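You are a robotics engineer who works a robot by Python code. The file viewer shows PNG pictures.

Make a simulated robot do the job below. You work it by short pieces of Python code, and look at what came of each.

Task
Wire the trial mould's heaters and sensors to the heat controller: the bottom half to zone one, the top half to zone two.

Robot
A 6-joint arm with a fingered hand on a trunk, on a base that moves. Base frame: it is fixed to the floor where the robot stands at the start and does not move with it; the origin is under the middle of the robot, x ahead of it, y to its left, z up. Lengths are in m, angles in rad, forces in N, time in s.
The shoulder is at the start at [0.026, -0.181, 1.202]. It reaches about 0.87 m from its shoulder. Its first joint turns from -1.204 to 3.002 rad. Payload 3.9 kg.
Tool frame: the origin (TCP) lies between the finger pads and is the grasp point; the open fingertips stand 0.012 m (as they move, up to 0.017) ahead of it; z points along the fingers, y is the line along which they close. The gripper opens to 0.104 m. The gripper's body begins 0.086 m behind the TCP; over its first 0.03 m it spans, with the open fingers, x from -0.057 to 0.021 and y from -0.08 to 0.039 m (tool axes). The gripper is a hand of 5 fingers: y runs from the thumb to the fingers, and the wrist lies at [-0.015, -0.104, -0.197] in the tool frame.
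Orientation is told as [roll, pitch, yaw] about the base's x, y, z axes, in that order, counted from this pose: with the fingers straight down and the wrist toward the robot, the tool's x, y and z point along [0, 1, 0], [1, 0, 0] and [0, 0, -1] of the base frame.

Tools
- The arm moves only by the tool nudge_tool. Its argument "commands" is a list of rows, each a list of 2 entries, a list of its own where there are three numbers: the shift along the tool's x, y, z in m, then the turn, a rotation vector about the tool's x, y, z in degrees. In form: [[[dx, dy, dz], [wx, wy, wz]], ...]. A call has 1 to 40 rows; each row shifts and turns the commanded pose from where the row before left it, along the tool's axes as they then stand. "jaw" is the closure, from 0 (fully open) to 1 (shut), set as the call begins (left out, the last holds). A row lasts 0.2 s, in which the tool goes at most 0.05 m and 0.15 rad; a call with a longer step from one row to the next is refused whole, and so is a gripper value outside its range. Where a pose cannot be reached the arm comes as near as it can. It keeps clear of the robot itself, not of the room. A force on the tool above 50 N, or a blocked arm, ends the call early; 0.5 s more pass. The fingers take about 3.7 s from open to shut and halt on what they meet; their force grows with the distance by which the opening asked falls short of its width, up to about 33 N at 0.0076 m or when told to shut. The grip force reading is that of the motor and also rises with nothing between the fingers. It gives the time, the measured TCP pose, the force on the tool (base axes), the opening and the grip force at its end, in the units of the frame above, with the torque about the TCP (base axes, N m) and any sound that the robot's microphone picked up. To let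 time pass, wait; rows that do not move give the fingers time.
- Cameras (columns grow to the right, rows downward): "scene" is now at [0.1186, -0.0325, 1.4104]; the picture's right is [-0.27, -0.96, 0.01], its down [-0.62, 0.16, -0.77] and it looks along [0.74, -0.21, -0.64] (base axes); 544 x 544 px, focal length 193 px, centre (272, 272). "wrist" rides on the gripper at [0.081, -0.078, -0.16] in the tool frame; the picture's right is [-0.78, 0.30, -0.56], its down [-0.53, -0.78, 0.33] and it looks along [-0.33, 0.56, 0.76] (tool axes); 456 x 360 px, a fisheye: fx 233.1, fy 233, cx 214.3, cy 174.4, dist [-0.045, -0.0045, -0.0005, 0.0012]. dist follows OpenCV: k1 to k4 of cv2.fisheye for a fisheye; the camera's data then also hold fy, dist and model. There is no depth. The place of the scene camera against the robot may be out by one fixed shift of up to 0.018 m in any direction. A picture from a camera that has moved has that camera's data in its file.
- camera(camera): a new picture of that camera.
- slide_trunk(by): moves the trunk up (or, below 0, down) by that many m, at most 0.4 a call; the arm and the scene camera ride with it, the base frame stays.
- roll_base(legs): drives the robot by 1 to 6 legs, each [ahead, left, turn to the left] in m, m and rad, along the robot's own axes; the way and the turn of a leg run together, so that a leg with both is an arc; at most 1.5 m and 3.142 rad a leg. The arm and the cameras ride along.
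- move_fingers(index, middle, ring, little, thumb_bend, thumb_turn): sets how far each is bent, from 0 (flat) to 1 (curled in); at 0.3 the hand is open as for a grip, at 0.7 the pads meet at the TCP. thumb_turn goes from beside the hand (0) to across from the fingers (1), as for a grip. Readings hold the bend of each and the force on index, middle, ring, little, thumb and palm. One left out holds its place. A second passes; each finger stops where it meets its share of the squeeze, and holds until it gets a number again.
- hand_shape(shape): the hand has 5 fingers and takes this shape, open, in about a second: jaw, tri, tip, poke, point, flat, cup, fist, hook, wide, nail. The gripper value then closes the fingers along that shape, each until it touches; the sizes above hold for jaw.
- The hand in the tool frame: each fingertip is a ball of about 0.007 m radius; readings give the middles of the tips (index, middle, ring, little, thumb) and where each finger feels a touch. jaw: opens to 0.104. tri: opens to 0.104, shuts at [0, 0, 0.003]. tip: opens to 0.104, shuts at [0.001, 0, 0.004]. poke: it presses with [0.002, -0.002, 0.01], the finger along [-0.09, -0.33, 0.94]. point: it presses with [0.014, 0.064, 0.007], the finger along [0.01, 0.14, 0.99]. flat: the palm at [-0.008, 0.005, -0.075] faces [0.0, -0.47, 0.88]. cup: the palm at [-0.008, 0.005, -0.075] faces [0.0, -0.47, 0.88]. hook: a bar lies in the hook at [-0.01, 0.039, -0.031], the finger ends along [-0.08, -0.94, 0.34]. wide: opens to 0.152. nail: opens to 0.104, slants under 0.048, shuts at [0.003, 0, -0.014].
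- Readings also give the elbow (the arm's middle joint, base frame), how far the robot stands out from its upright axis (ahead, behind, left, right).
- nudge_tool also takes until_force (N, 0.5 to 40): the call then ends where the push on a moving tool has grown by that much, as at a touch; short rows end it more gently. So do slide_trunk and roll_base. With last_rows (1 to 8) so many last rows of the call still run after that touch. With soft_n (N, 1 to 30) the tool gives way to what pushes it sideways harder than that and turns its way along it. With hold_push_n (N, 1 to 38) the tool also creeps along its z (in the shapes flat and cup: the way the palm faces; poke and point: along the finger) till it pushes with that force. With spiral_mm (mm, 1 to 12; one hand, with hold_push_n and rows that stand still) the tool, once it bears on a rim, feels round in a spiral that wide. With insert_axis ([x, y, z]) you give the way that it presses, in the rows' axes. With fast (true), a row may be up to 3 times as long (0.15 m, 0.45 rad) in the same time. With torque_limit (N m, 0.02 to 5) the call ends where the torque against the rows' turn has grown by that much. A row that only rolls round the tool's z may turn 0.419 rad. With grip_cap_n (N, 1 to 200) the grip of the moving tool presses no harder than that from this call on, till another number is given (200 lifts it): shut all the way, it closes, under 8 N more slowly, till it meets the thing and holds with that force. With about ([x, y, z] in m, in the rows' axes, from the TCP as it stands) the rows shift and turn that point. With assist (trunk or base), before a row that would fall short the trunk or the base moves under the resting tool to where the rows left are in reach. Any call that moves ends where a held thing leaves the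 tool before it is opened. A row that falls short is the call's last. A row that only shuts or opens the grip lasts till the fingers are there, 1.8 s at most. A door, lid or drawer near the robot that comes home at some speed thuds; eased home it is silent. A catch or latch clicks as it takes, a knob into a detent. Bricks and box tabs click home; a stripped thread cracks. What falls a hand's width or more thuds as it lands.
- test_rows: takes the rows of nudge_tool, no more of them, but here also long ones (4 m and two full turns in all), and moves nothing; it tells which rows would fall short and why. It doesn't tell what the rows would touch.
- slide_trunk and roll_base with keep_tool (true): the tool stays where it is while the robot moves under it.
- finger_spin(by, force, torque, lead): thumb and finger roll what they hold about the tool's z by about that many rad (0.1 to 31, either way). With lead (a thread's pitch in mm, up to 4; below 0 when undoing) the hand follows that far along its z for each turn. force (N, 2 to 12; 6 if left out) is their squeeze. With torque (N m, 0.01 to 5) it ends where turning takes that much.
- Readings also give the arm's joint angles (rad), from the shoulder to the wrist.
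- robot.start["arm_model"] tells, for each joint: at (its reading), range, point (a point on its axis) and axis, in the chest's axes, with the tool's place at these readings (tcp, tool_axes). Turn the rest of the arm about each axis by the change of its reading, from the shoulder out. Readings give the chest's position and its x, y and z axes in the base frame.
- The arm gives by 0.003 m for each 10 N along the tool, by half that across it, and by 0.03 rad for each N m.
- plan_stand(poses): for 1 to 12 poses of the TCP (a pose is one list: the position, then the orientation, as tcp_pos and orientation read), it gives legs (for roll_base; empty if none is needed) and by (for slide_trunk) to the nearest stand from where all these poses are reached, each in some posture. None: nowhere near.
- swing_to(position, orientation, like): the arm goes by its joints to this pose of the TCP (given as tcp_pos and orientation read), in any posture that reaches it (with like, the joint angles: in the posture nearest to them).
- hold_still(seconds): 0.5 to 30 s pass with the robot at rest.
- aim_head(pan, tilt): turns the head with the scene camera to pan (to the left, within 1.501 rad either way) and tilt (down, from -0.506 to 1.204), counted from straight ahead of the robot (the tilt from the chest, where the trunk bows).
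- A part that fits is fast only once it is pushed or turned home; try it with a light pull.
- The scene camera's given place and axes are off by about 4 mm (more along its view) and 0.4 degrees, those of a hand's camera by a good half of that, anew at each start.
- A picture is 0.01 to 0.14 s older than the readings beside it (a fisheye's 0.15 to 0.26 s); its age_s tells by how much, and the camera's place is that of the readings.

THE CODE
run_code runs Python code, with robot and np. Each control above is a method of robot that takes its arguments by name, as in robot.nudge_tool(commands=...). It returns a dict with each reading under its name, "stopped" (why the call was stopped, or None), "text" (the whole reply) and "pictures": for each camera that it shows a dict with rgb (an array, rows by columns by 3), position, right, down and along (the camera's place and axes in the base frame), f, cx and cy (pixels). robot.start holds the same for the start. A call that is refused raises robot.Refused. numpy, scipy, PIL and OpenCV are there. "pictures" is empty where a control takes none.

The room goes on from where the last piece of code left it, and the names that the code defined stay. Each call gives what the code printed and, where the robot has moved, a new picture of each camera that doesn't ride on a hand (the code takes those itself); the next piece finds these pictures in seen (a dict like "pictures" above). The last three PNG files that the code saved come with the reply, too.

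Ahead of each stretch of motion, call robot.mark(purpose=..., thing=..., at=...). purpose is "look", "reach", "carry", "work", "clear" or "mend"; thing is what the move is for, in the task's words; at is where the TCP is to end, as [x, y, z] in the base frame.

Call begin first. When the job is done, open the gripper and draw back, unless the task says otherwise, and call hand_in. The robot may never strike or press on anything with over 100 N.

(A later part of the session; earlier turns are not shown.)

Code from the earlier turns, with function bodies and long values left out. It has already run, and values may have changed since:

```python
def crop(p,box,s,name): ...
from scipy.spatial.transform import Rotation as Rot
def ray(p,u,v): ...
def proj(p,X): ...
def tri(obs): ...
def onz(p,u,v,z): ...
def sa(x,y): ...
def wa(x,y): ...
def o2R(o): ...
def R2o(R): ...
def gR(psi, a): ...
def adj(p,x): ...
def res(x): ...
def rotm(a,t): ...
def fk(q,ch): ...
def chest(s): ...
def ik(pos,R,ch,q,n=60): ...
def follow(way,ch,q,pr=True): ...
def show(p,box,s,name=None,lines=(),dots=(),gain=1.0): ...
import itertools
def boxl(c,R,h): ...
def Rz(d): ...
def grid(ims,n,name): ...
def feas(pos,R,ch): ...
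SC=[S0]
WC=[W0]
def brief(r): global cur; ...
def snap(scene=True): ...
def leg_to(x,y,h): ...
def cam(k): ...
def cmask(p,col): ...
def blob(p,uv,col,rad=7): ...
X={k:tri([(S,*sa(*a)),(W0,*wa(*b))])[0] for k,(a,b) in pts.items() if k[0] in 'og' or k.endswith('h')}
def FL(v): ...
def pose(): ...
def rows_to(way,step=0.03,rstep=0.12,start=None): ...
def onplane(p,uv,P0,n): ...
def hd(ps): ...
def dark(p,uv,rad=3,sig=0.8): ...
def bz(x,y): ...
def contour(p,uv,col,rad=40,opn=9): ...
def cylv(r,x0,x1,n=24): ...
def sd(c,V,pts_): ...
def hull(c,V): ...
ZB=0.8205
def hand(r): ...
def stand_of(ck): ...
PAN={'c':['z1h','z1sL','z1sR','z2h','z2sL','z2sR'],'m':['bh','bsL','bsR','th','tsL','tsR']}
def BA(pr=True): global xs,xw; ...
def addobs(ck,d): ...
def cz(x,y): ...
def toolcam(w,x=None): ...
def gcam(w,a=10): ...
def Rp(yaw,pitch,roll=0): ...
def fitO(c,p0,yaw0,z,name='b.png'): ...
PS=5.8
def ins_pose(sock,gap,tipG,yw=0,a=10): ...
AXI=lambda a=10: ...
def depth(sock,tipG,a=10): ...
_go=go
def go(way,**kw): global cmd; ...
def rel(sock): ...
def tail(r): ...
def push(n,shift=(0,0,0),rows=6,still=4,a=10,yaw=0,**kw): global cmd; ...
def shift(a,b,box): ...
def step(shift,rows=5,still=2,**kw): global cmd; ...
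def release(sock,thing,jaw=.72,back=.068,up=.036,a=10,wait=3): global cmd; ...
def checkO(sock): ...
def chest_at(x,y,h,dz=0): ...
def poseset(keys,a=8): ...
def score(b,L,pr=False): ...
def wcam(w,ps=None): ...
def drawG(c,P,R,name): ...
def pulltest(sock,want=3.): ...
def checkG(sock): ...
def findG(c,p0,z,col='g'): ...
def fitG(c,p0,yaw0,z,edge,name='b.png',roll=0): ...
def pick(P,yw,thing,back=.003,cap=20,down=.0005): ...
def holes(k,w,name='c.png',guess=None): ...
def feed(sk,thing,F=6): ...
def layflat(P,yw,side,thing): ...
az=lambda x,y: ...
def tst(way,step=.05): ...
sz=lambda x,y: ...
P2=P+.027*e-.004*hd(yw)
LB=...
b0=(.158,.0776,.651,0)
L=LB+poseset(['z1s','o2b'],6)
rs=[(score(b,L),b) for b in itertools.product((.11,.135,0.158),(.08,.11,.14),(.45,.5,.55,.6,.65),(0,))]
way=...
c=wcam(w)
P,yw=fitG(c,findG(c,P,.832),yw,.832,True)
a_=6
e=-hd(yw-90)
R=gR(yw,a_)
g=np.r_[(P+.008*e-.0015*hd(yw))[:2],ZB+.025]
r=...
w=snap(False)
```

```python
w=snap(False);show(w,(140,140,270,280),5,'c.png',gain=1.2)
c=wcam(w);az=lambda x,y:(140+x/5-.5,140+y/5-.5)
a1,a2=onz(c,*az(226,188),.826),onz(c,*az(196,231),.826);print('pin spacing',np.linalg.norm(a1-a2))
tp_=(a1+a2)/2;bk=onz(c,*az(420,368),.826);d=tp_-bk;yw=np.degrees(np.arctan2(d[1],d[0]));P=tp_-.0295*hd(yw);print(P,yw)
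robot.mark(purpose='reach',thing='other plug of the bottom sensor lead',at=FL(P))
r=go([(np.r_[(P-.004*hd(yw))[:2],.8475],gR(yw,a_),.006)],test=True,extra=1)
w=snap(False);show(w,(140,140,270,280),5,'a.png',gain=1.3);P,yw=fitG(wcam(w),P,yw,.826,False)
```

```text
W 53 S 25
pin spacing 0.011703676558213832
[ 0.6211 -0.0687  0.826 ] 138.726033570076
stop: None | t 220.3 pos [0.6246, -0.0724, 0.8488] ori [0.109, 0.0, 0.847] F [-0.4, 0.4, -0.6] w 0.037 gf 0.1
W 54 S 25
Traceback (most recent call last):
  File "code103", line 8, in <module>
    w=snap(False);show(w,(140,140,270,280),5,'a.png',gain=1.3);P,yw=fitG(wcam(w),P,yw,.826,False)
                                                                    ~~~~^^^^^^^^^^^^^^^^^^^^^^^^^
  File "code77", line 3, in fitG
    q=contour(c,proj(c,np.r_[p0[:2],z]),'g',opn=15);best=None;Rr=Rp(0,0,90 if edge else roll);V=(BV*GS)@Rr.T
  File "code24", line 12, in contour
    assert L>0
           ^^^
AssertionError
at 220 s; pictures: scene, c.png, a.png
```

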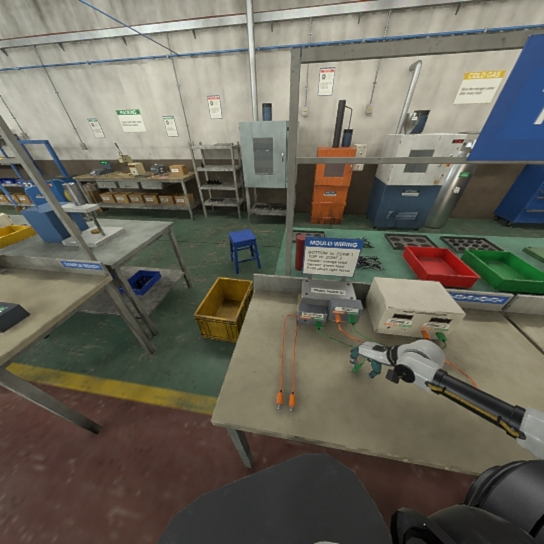

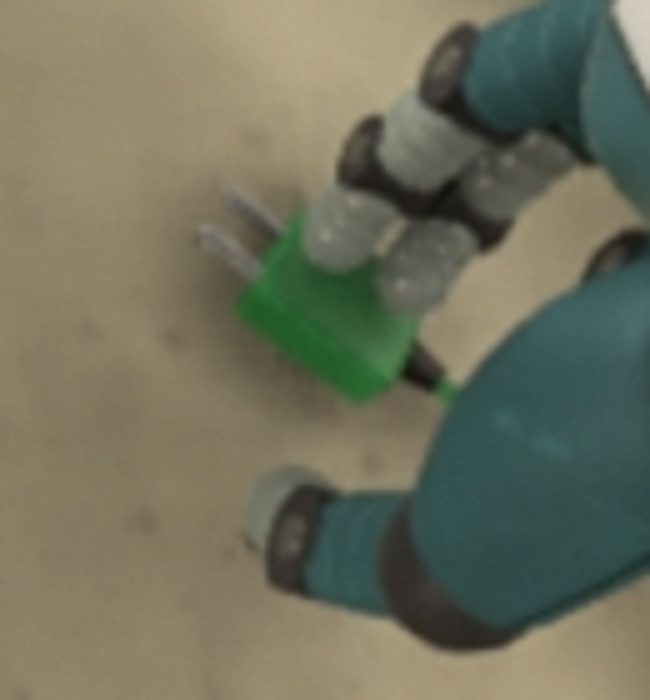

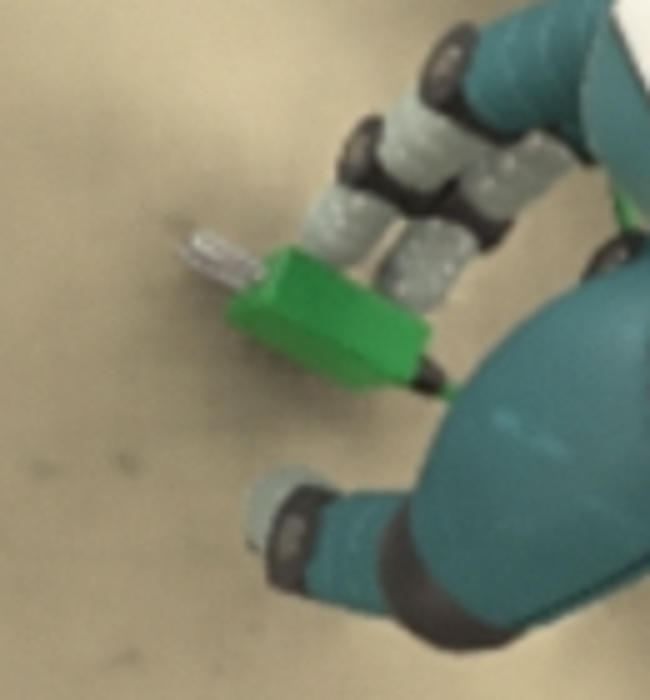

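```python
w=snap(False);c=wcam(w);P,yw=fitG(c,findG(c,[.63,-.06],.832),139,.832,True,'c.png')
e=hd(yw-90);R=gR(yw,a_);g=np.r_[(P+.010*e-.003*hd(yw))[:2],ZB+.0235]
robot.mark(purpose='work',thing='other plug of the bottom sensor lead, laid flat',at=FL(g+.019*e))
r=go([(g,R,.006),(g+.004*e,R,.003),(g+.019*e+[0,0,.006],R,.0025)],test=True,extra=4);tail(r);hand(r)
w=snap(False);show(w,(140,140,270,280),5,'a.png',gain=1.2)
```

```text
W 55 S 25
plug [ 0.6312 -0.0615  0.832 ] 138.8 res 0.53
stop: None | t 223.8 pos [0.6517, -0.0422, 0.8504] ori [0.1, 0.002, 0.856] F [-0.5, -0.5, -0.1] w 0.037 gf 0.0
['mean force: [-0.08, -0.15, 0.33]']
ff [0.0, 0.1, 0.0, 0.0, 0.0, 0.1] tips [[0.0084, 0.0247, 0.0041], [-0.0095, 0.0253, 0.0039], [0.0004, -0.0274, 0.0034]] touch None T [-0.02, -0.01, 0.02] None
W 56 S 25
at 224 s; pictures: scene, c.png, a.png
```

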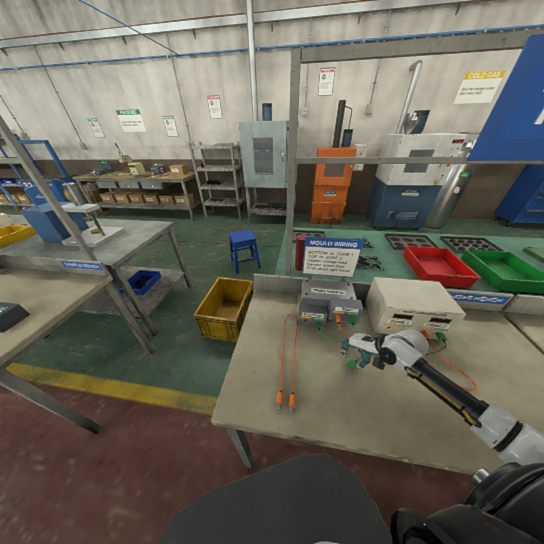

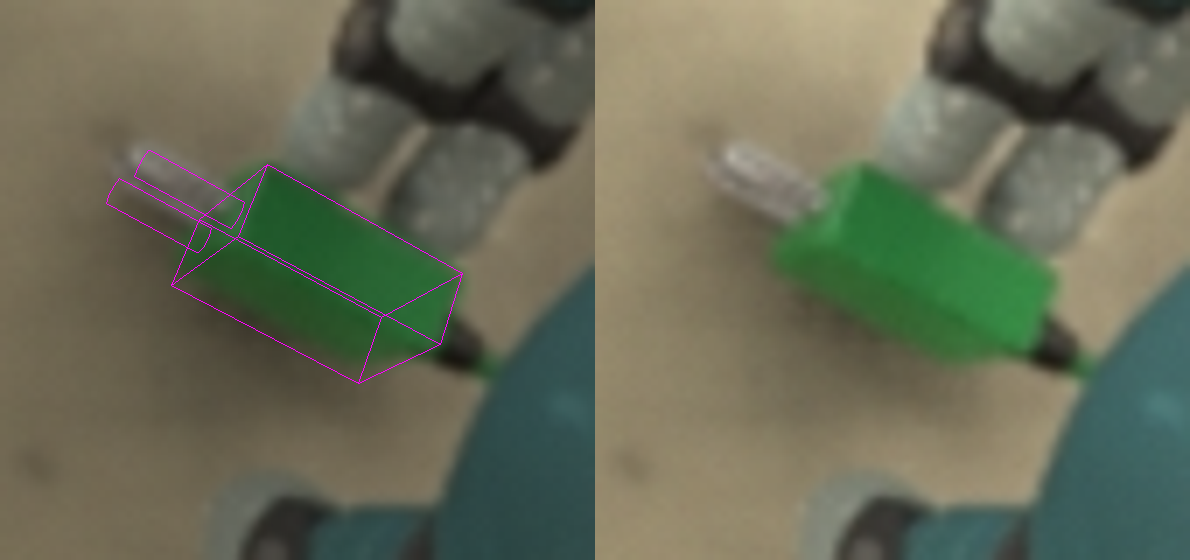

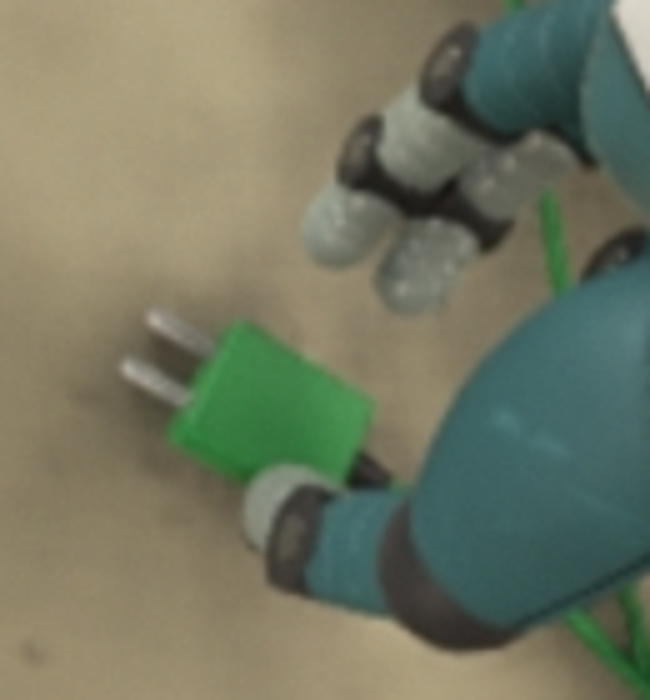

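```python
w=snap(False);c=wcam(w);P,yw=fitG(c,findG(c,[.645,-.045],.826),137,.826,False,'c.png');a_=7
pick(P,yw,'other plug of the bottom sensor lead',back=.0045)
w=snap(False);P,yw=fitG(gcam(w,a_),[.004,0],0,-.007,False);tipG=P+.0295*hd(yw)
pre=ins_pose(X['z1s'],.08,tipG,1,a_)
way=[([.65,-.05,.865],gR(128,a_),.008),([.675,-.13,.90],gR(70,a_)),(pre[0]+[0,0,.022],pre[1])];print(tst(way+[ins_pose(X['z1s'],.02,tipG,1,a_),ins_pose(X['z1s'],-.035,tipG,1,a_)]))
```

```text
W 57 S 25
plug [ 0.6457 -0.0451  0.826 ] 135.8 res 0.45
stop: stopped in row 11: the force on the tool changed by as much as was asked; the commanded pose now lies on the row's line, as far along as the tool got | t 226.6 pos [0.6494, -0.0478, 0.8338] ori [0.119, -0.001, 0.8] F [1.1, 1.0, 2.3] w 0.0371 gf 0.0
ff [0.0, 1.7, 0.0, 0.1, 0.1, 0.0] tips [[0.0084, 0.0247, 0.0041], [-0.0095, 0.0253, 0.0039], [0.0004, -0.0274, 0.0034]] touch [None, [-0.0123, 0.0233, 0.0111], None, None, None] T [0.03, -0.06, -0.01] None
stop: None | t 228.8 pos [0.6484, -0.0475, 0.8333] ori [0.119, 0.0, 0.801] F [0.1, 0.1, 0.3] w 0.0189 gf 19.7
ff [9.7, 9.4, 0.0, 0.1, 19.0, 0.0] tips [[0.0086, 0.0154, 0.0042], [-0.0081, 0.0164, 0.0023], [-0.0006, -0.0185, 0.0032]] touch [[0.0089, 0.0103, 0.0042], [-0.0085, 0.0109, 0.0034], None, None, [0.0001, -0.0131, 0.0028]] T [0.01, 0.04, -0.03] None
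W 58 S 25
plug [ 0.0041  0.0022 -0.007 ] 2.5 res 0.81
(23, 'every row is in reach')
at 229 s; pictures: scene, c.png, b.png
```

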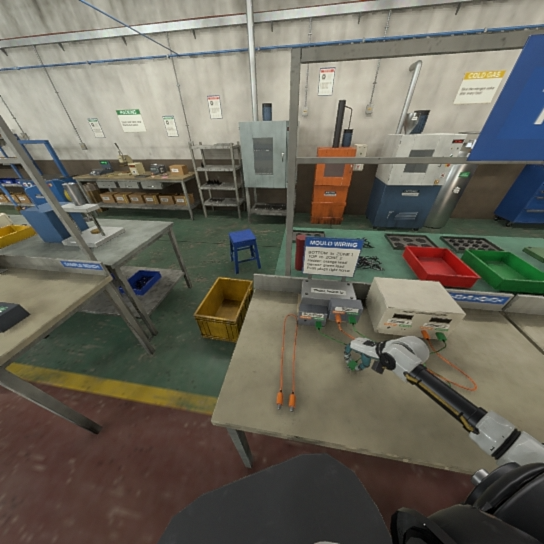

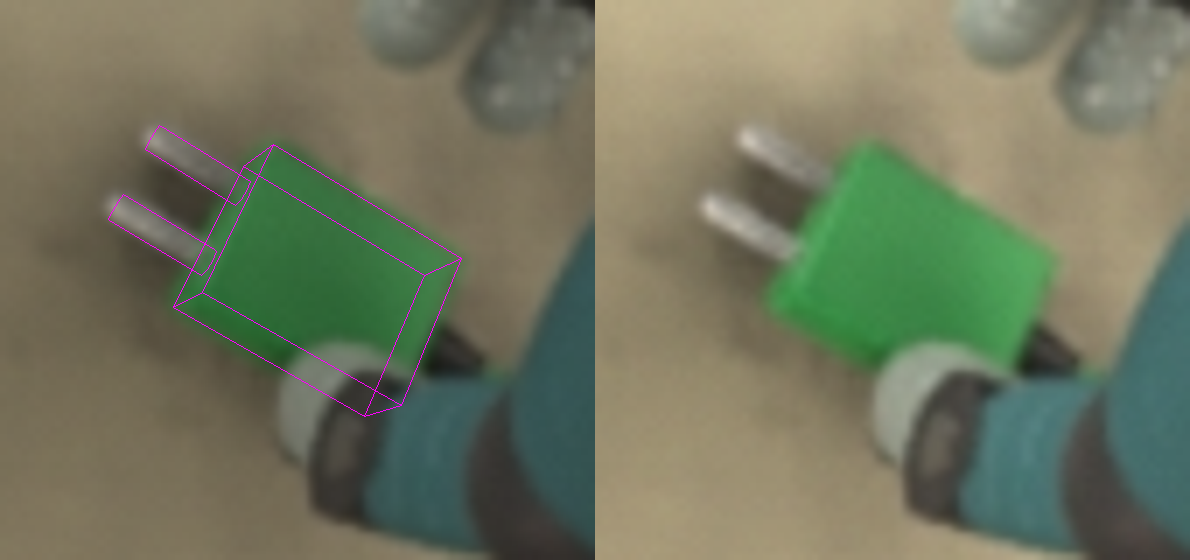

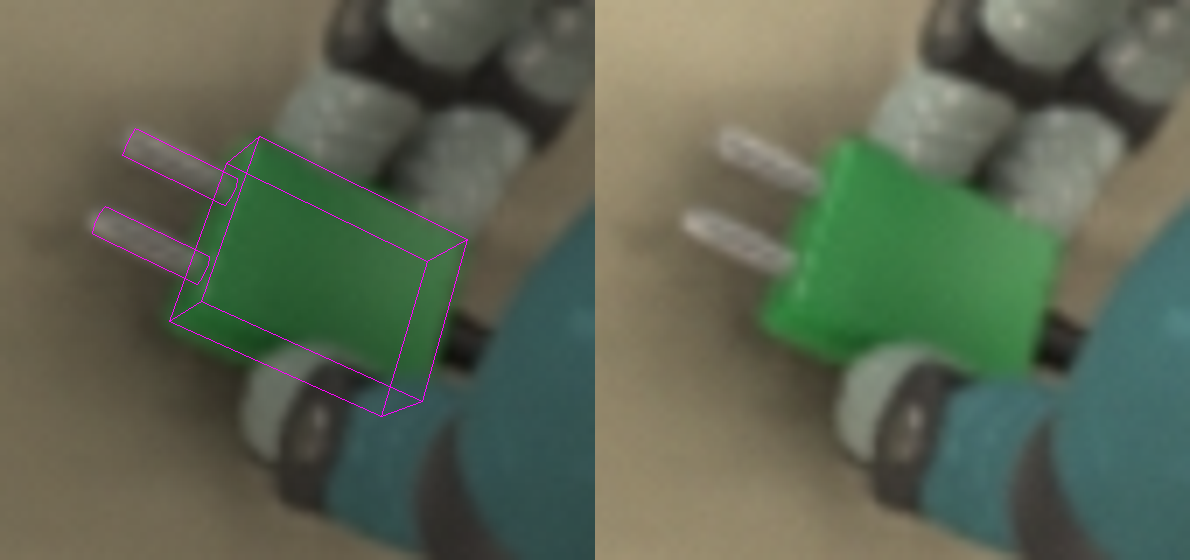

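```python
robot.mark(purpose='carry',thing='sensor lead plug to zone one',at=FL(ins_pose(X['z1s'],.01,tipG,0,a_)[0]))
r=go(way,test=True);hand(r)
w=snap();c=cam(('W',len(WC)-1));show(c,(0,0,456,360),2,'a.png',dots=[X[k] for k in PAN['c']]);P,yw=fitG(gcam(w,a_),P,yw,-.0075,False);show(c,(50,120,150,240),7,'c.png',dots=[X[k] for k in PAN['c']])
```

```text
stop: None | t 233.8 pos [0.7151, -0.2635, 0.8899] ori [0.119, 0.002, -1.487] F [-0.3, 0.4, 0.0] w 0.0192 gf 19.7
rebased by [-0.0015 -0.0016 -0.0023]
ff [9.9, 9.1, 0.0, 0.0, 18.9, 0.0] tips [[0.0086, 0.0154, 0.0042], [-0.0091, 0.0156, 0.0027], [-0.0005, -0.019, 0.0024]] touch [[0.0083, 0.01, 0.0041], [-0.0094, 0.011, 0.0027], None, None, [-0.0012, -0.0135, 0.0038]] T [0.01, 0.03, 0.01] None
W 59 S 26
plug [ 0.0039  0.0016 -0.0075] 6.3 res 0.97
at 234 s; pictures: scene, a.png, b.png, c.png
```

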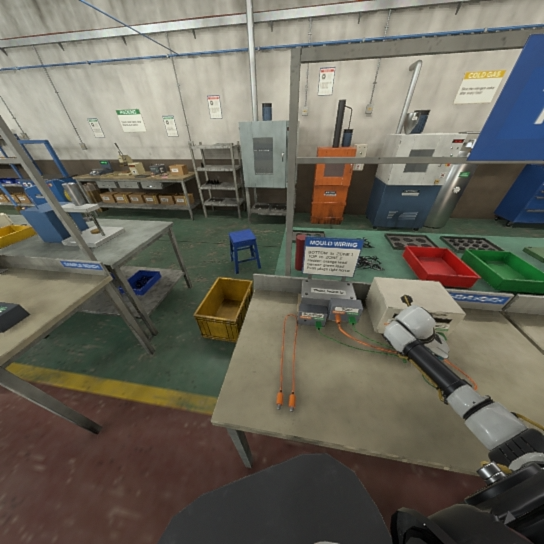

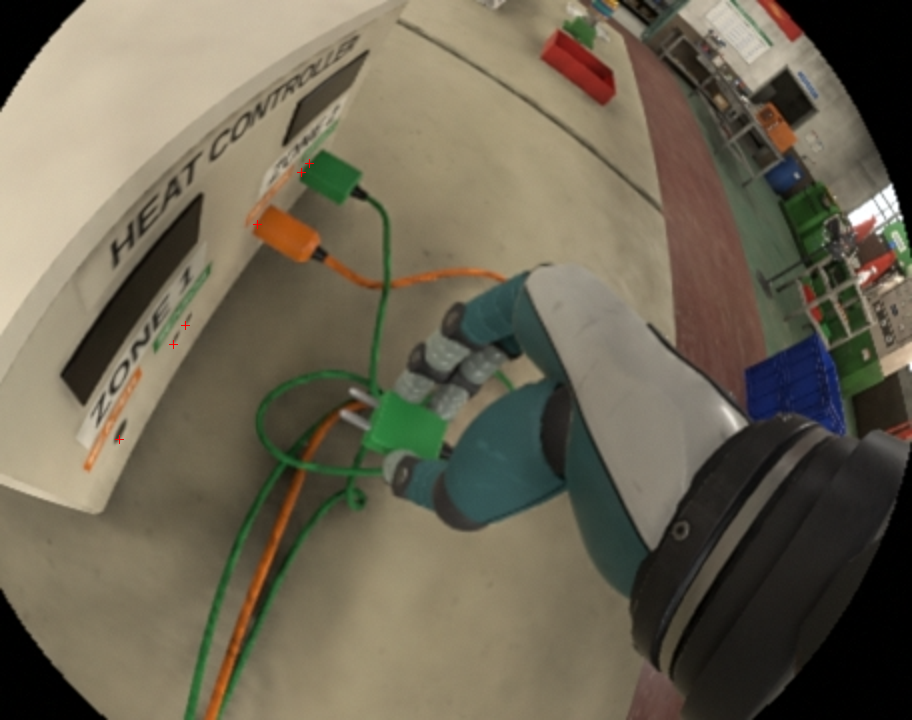

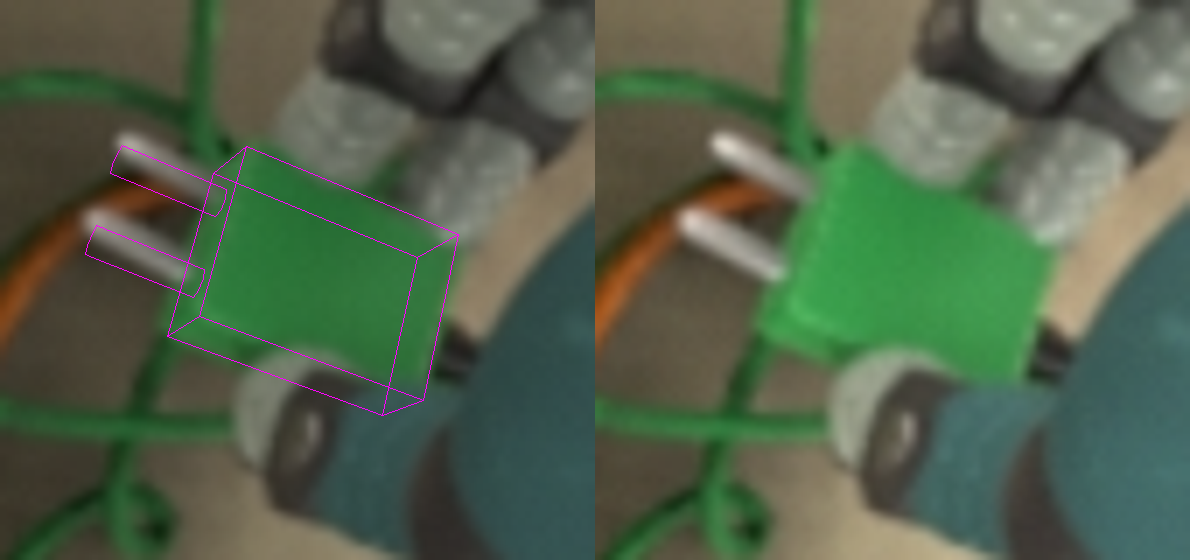

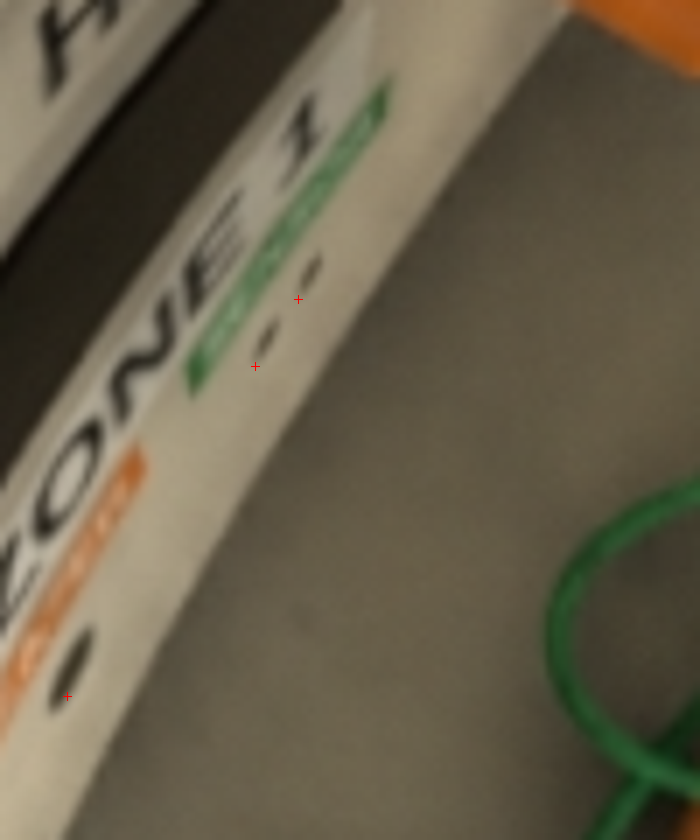

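```python
gc=gcam(w,a_);u,v=proj(gc,P);o=np.round([u-45,v-40]);pz=lambda x,y:onz(gc,o[0]+x/7-.5,o[1]+y/7-.5,-.0075)
t1,t2,b1,b2=pz(116,139),pz(86,216),pz(207,189),pz(182,270);d=(t1+t2-b1-b2);print(t1,t2,np.linalg.norm(t1-t2),np.degrees(np.arctan2(d[1],d[0])))
tipG=(t1+t2)/2;yw_=np.degrees(np.arctan2(d[1],d[0]))
sk=holes('z1s',w,guess=np.array([1.8,-3.4]));skh=holes('z1h',w,'a.png',guess=np.array([.6,-3.8]));print(tipG,sk)
```

```text
[ 0.0346 -0.0032 -0.0075] [ 0.0341  0.0078 -0.0075] 0.010995623310743186 -0.7848332205797133
offset mm [ 0.6 -4.1  0. ]
offset mm [-0. -3.  0.]
offset mm [ 1.  -1.6  0. ]
offset mm [ 0.4 -0.4  0. ]
[ 0.0343  0.0023 -0.0075] [ 0.83   -0.2511  0.8632]
at 234 s; pictures: c.png, a.png
```

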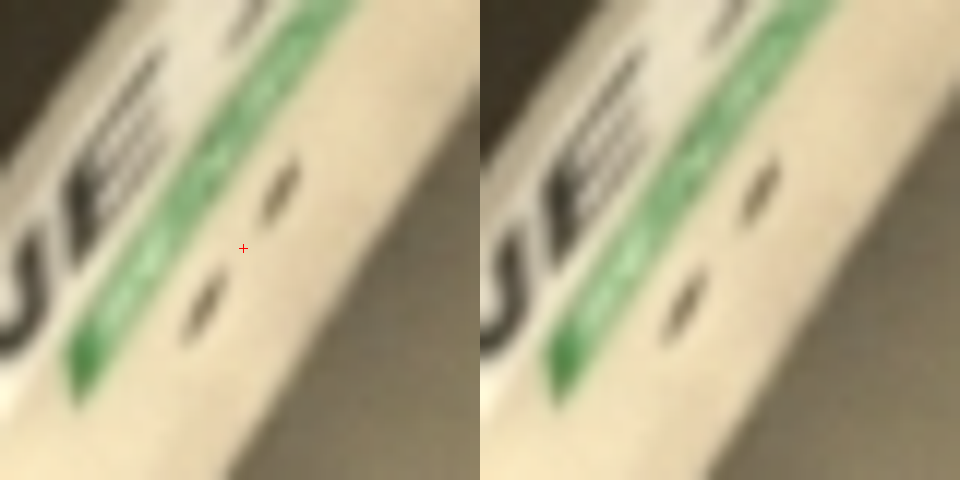

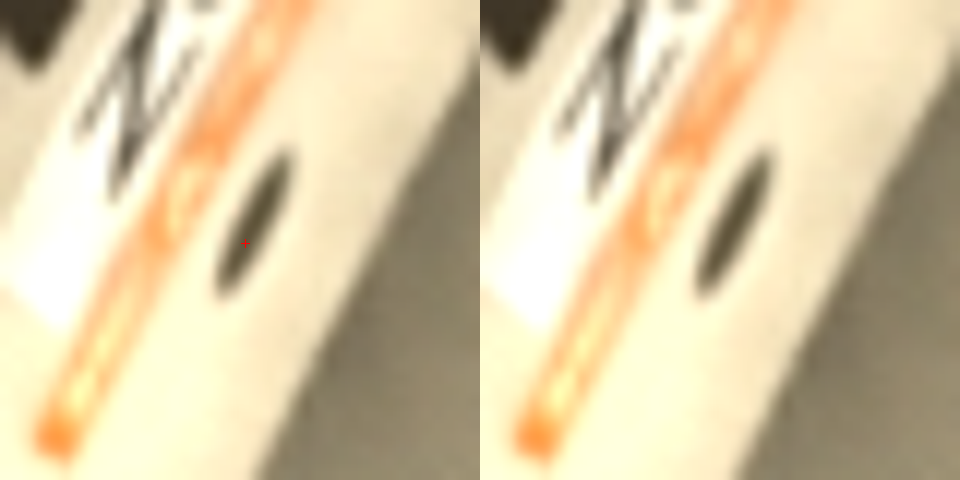

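```python
yw_=0.;tipG=np.array([.0343,.0023,-.0075])
robot.mark(purpose='work',thing='sensor lead plug into zone one',at=FL(ins_pose(sk,-.014,tipG,yw_,a_)[0]))
p1=ins_pose(sk,.035,tipG,yw_,a_)
r=go([(p1[0]+[0,0,.012],p1[1],.015),ins_pose(sk,.017,tipG,yw_,a_)+(.008,),ins_pose(sk,.006,tipG,yw_,a_)+(.005,)],test=True);depth(sk,tipG,a_)
r=go([ins_pose(sk,.003,tipG,yw_,a_)+(.002,),ins_pose(sk,-.016,tipG,yw_,a_)+(.0012,)],until_force=6);d=depth(sk,tipG,a_);hand(r);tail(r)
```

```text
stop: None | t 236.2 pos [0.7918, -0.2569, 0.8716] ori [0.122, -0.002, -1.465] F [0.7, 0.3, 0.0] w 0.0192 gf 19.9
tip rel socket (in,left,up) mm [-4.3  0.5  0.8] F [0.7 0.2 0. ] []
stop: stopped in row 8: the force on the tool changed by as much as was asked; the commanded pose now lies on the row's line, as far along as the tool got | t 238.3 pos [0.7978, -0.2577, 0.8713] ori [0.121, -0.003, -1.475] F [-2.9, -0.4, 0.6] w 0.0176 gf 19.8
tip rel socket (in,left,up) mm [ 1.6 -1.3  0.5] F [-2.9 -0.1  0.6] []
ff [10.1, 8.6, 0.1, 0.0, 18.7, 0.0] tips [[0.0086, 0.0154, 0.0042], [-0.0091, 0.0156, 0.0027], [-0.0005, -0.019, 0.0024]] touch [[0.0085, 0.0115, 0.0046], [-0.0091, 0.0109, 0.0034], None, None, [-0.0008, -0.0143, 0.0032]] T [0.01, -0.04, -0.03] None
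["stopped in row 8: the force on the tool changed by as much as was asked; the commanded pose now lies on the row's line, as far along as the tool got"]
at 238 s; pictures: scene
```

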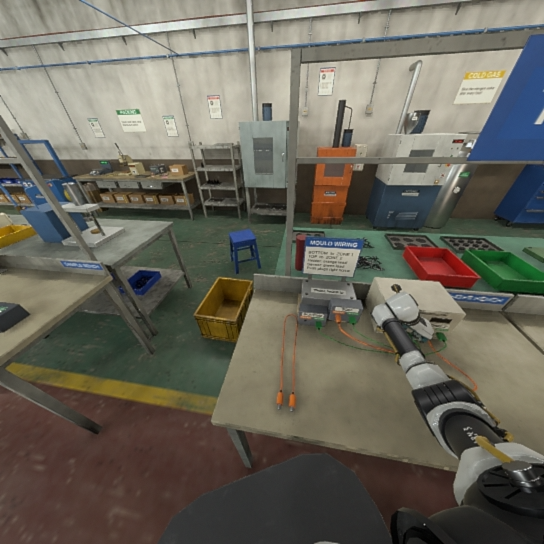

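```python
r=go([],extra=5,hold_push_n=10,spiral_mm=3,insert_axis=AXI(a_));d=depth(sk,tipG,a_);hand(r);tail(r)
w=snap();show(w,(140,140,270,280),5,'a.png',gain=1.3);show(SC[-1],(385,305,455,365),12,'b.png')
```

```text
stop: stopped in row 5: it sank and bears again, or is held from two sides; the commanded pose is now the measured one | t 250.7 pos [0.8042, -0.2536, 0.871] ori [0.096, -0.007, -1.461] F [-6.8, -0.6, 1.0] w 0.0181 gf 20.0
tip rel socket (in,left,up) mm [ 8.1  2.6 -0.7] F [-6.8  0.1  1. ] []
ff [9.8, 8.7, 0.0, 0.0, 19.7, 0.1] tips [[0.0075, 0.0138, 0.0045], [-0.0075, 0.0158, 0.003], [-0.0005, -0.019, 0.0024]] touch [[0.008, 0.0101, 0.004], [-0.008, 0.0117, 0.0031], None, None, [-0.0002, -0.014, 0.0029]] T [0.0, -0.01, 0.01] None
['mean force: [-4.54, -0.3, 0.11]', 'the tool went since the first touch: [0.0085, 0.0031, 0.0003]', 'stopped in row 5: it sank and bears again, or is held from two sides; the commanded pose is now the measured one']
W 60 S 27
at 251 s; pictures: scene, a.png, b.png
```

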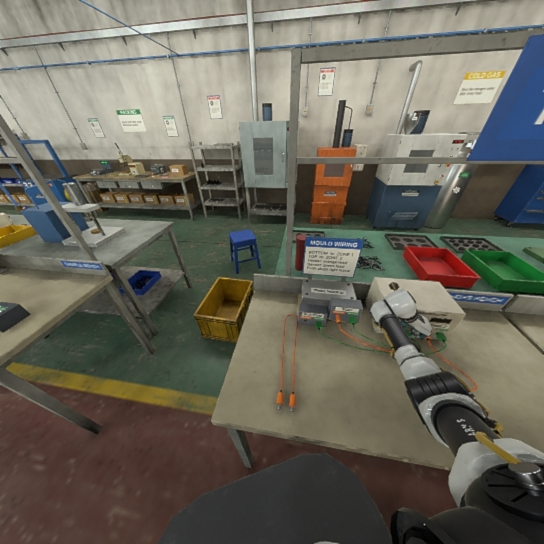

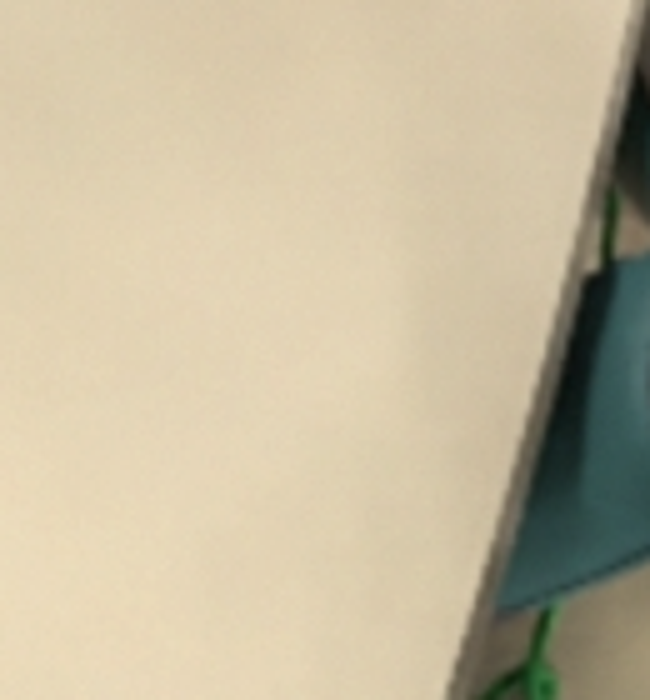

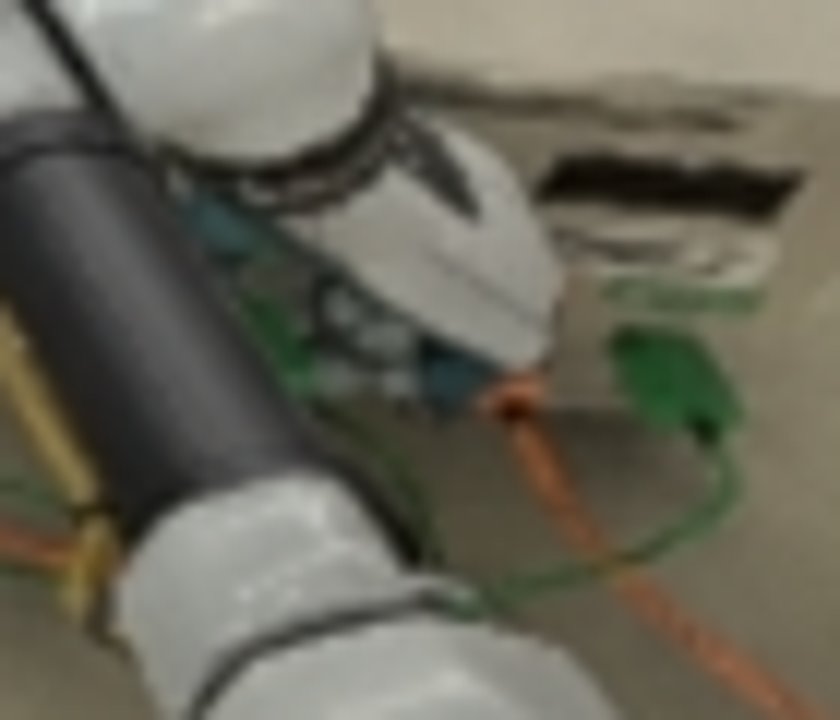

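```python
sk=sk+Rz(PS)@[0,.0026,0];t,R=pose()
r=go([(t+Rz(PS)@[.018,.0015,0],R@Rot.from_rotvec([0,np.radians(1.2),0]).as_matrix(),.0015)],until_force=14,jaw=1.0,grip_cap_n=24);depth(sk,tipG,a_);hand(r);tail(r)
if 'snap' in r['text']:
    d=pulltest(sk,5)
    if d<.004:
        release(sk,'sensor lead plug in zone one',jaw=.675,back=.09,up=.055,a=8,wait=2);c=checkG(sk);show(SC[-1],(260,295,520,450),4,'c.png')
```

```text
stop: stopped in row 9: the force on the tool changed by as much as was asked; the commanded pose now lies on the row's line, as far along as the tool got | t 253.0 pos [0.8062, -0.2532, 0.8721] ori [0.105, 0.0, -1.473] F [-7.7, -0.5, 1.7] w 0.0172 gf 24.0
tip rel socket (in,left,up) mm [10.3 -0.1  0.8] F [-7.7  0.3  1.7] []
ff [11.5, 11.0, 0.1, 0.1, 24.0, 0.0] tips [[0.0091, 0.014, 0.0047], [-0.0092, 0.015, 0.0032], [-0.0021, -0.0189, 0.0023]] touch [[0.0084, 0.0104, 0.0035], [-0.0086, 0.0104, 0.003], None, None, [-0.0019, -0.0143, 0.0025]] T [0.02, 0.02, -0.02] None
["stopped in row 9: the force on the tool changed by as much as was asked; the commanded pose now lies on the row's line, as far along as the tool got"]
at 253 s; pictures: scene
```

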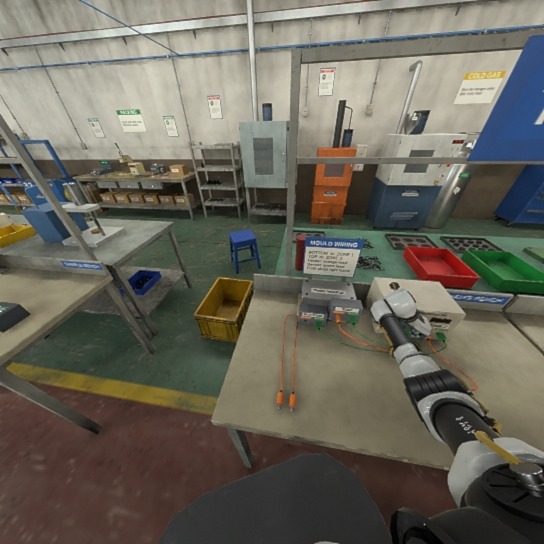

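```python
r=robot.nudge_tool(commands=[[FL(-.0015*np.array(AXI(a_))),[0,0,0]]]*2+[[[0,0,0],[0,0,0]]],jaw=.69);brief(r);cmd=None;rel(sk)
g=sk+Rz(PS)@[-.025,-.002,.0042]
r=go([(g,gR(PS,9),.003)]);rel(sk);hand(r)
w=snap();show(SC[-1],(385,305,455,365),12,'b.png',gain=1.3)
```

```text
stop: None | t 254.8 pos [0.8066, -0.2538, 0.8711] ori [0.11, 0.002, -1.465] F [-0.2, -0.9, -0.6] w 0.0339 gf 0.0
TCP rel socket mm [-23.6  -3.    7.9] F [-0.3 -0.9 -0.6]
stop: None | t 255.6 pos [0.8036, -0.252, 0.8686] ori [0.159, 0.0, -1.47] F [-0.6, -0.8, -0.8] w 0.0339 gf 0.2
TCP rel socket mm [-26.4  -0.9   5.4] F [-0.7 -0.7 -0.8]
ff [0.0, 0.0, 0.0, 0.1, 0.1, 0.0] tips [[0.0078, 0.0243, 0.0036], [-0.009, 0.0224, 0.0038], [0.0006, -0.0241, 0.0034]] touch None T [0.02, -0.02, 0.03] None
W 61 S 28
at 256 s; pictures: scene, b.png
```

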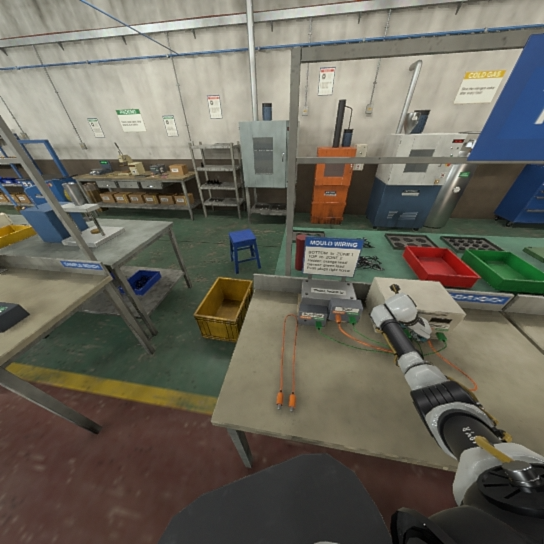

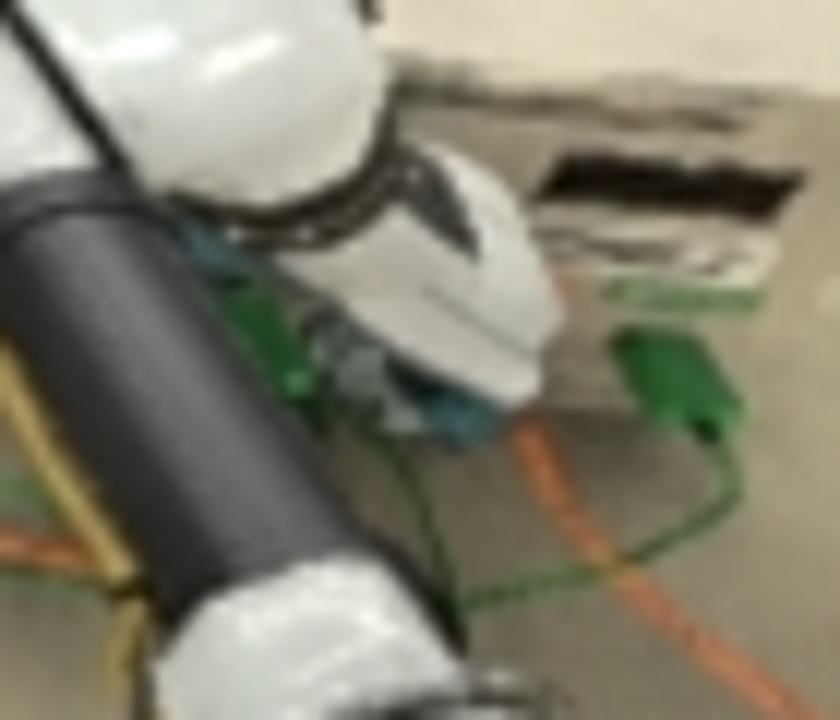

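```python
t,R=cmd
r=_go([(t+Rz(PS)@[.0015,-.001,-.001],R)],extra=5,jaw=1.0,grip_cap_n=26);hand(r);rel(sk)
assert r['gripper_width']>.016 and r['fingertips'][1][1]>.0135
r=step((.017,.0025,0),rows=8);rel(sk)
```

```text
stop: None | t 258.0 pos [0.8057, -0.2534, 0.8676] ori [0.155, 0.002, -1.47] F [-2.8, 0.3, -0.3] w 0.0171 gf 25.7
ff [12.1, 12.9, 0.0, 0.1, 25.4, 0.0] tips [[0.0096, 0.0136, 0.004], [-0.0067, 0.0148, 0.0037], [0.0, -0.019, 0.0016]] touch [[0.01, 0.0093, 0.004], [-0.0068, 0.0115, 0.0029], None, None, [-0.0003, -0.0151, 0.0028]] T [-0.01, 0.05, -0.07] None
TCP rel socket mm [-24.4  -2.5   4.4] F [-2.8  0.6 -0.3]
stop: None | t 260.1 pos [0.8126, -0.2536, 0.8676] ori [0.141, -0.003, -1.481] F [-24.5, -2.9, 0.5] w 0.0172 gf 26.2
ff [14.5, 12.3, 0.0, 0.1, 26.9, 0.0] tips [[0.0089, 0.0126, 0.0028], [-0.0085, 0.016, 0.0024], [-0.0075, -0.0198, 0.002]] touch [[0.0091, 0.0087, 0.0024], [-0.0087, 0.0109, 0.0034], None, None, [-0.0056, -0.0153, 0.0023]] T [0.0, 0.04, -0.21] None
['mean force: [-24.13, -2.9, 0.85]']
TCP rel socket mm [-17.6  -3.4   4.4] F [-24.7  -0.4   0.5]
at 260 s; pictures: scene
```

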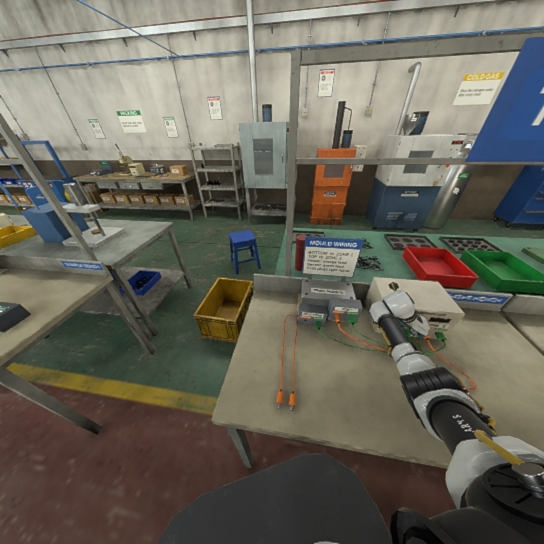

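```python
r=step((.001,.0045,0),rows=4,jaw=1.0,grip_cap_n=31);rel(sk)
```

```text
stop: None | t 261.4 pos [0.8163, -0.2509, 0.8679] ori [0.148, -0.005, -1.481] F [-14.2, -6.9, 0.5] w 0.0171 gf 30.9
ff [19.4, 16.3, 0.0, 0.1, 28.1, 0.0] tips [[0.006, 0.015, 0.0043], [-0.0131, 0.0148, 0.004], [-0.0075, -0.0198, 0.002]] touch [[0.0071, 0.0115, 0.0039], [-0.0128, 0.0113, 0.003], None, None, [-0.0075, -0.014, 0.0021]] T [-0.05, 0.02, -0.18] None
['mean force: [-14.92, -6.86, 0.31]']
TCP rel socket mm [-13.6  -1.1   4.7] F [-14.8  -5.4   0.5]
at 261 s; pictures: scene
```

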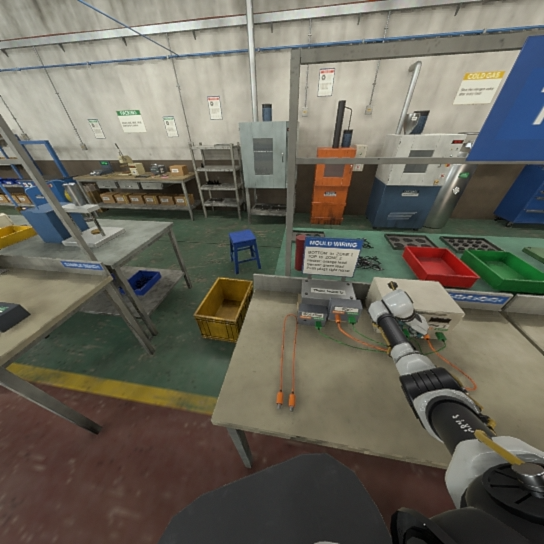

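```python
r=step((.005,0,0),rows=3);rel(sk)
```

```text
stop: None | t 262.5 pos [0.8165, -0.2501, 0.868] ori [0.147, -0.008, -1.485] F [-22.4, -5.9, 2.5] w 0.0176 gf 31.3
ff [27.3, 16.9, 0.0, 0.0, 29.5, 0.1] tips [[0.0058, 0.0147, 0.004], [-0.0131, 0.0148, 0.004], [-0.0076, -0.019, 0.002]] touch [[0.0063, 0.0119, 0.0038], [-0.0128, 0.0111, 0.0025], None, None, [-0.0081, -0.0141, 0.0017]] T [-0.08, -0.07, -0.28] None
['mean force: [-22.05, -5.97, 2.24]', 'heard: snap']
TCP rel socket mm [-13.4  -0.3   4.8] F [-22.9  -3.6   2.5]
at 263 s; pictures: scene
```

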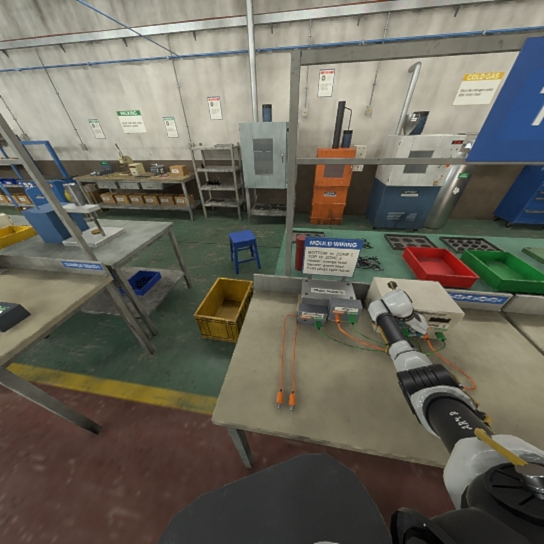

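```python
d=pulltest(sk,5)
if d<.005:
    release(sk,'sensor lead plug in zone one',jaw=.675,back=.09,up=.055,a=8,wait=3);c=checkG(sk);show(SC[-1],(260,295,520,450),4,'c.png')
```

```text
TCP rel socket mm [-13.4  -0.3   4.8] F [-22.9  -3.6   2.5]
stop: None | t 263.8 pos [0.8152, -0.2491, 0.8677] ori [0.163, -0.008, -1.472] F [1.7, -3.7, 0.3] w 0.0172 gf 30.6
ff [17.6, 15.3, 0.0, 0.0, 27.0, 0.0] tips [[0.0077, 0.0149, 0.0037], [-0.0131, 0.0148, 0.004], [-0.0048, -0.0191, 0.0023]] touch [[0.0069, 0.0111, 0.0037], [-0.0118, 0.0108, 0.0031], None, None, [-0.0048, -0.0144, 0.0021]] T [-0.08, -0.02, -0.04] None
['mean force: [1.4, -5.11, 0.01]']
TCP rel socket mm [-14.5   0.9   4.5] F [ 1.3 -3.9  0.3]
stop: None | t 268.9 pos [0.7376, -0.2564, 0.9189] ori [0.133, 0.006, -1.467] F [0.0, 0.3, 0.3] w 0.0333 gf 0.1
[]
W 62 S 29
at 269 s; pictures: scene, a.png, b.png, c.png
```

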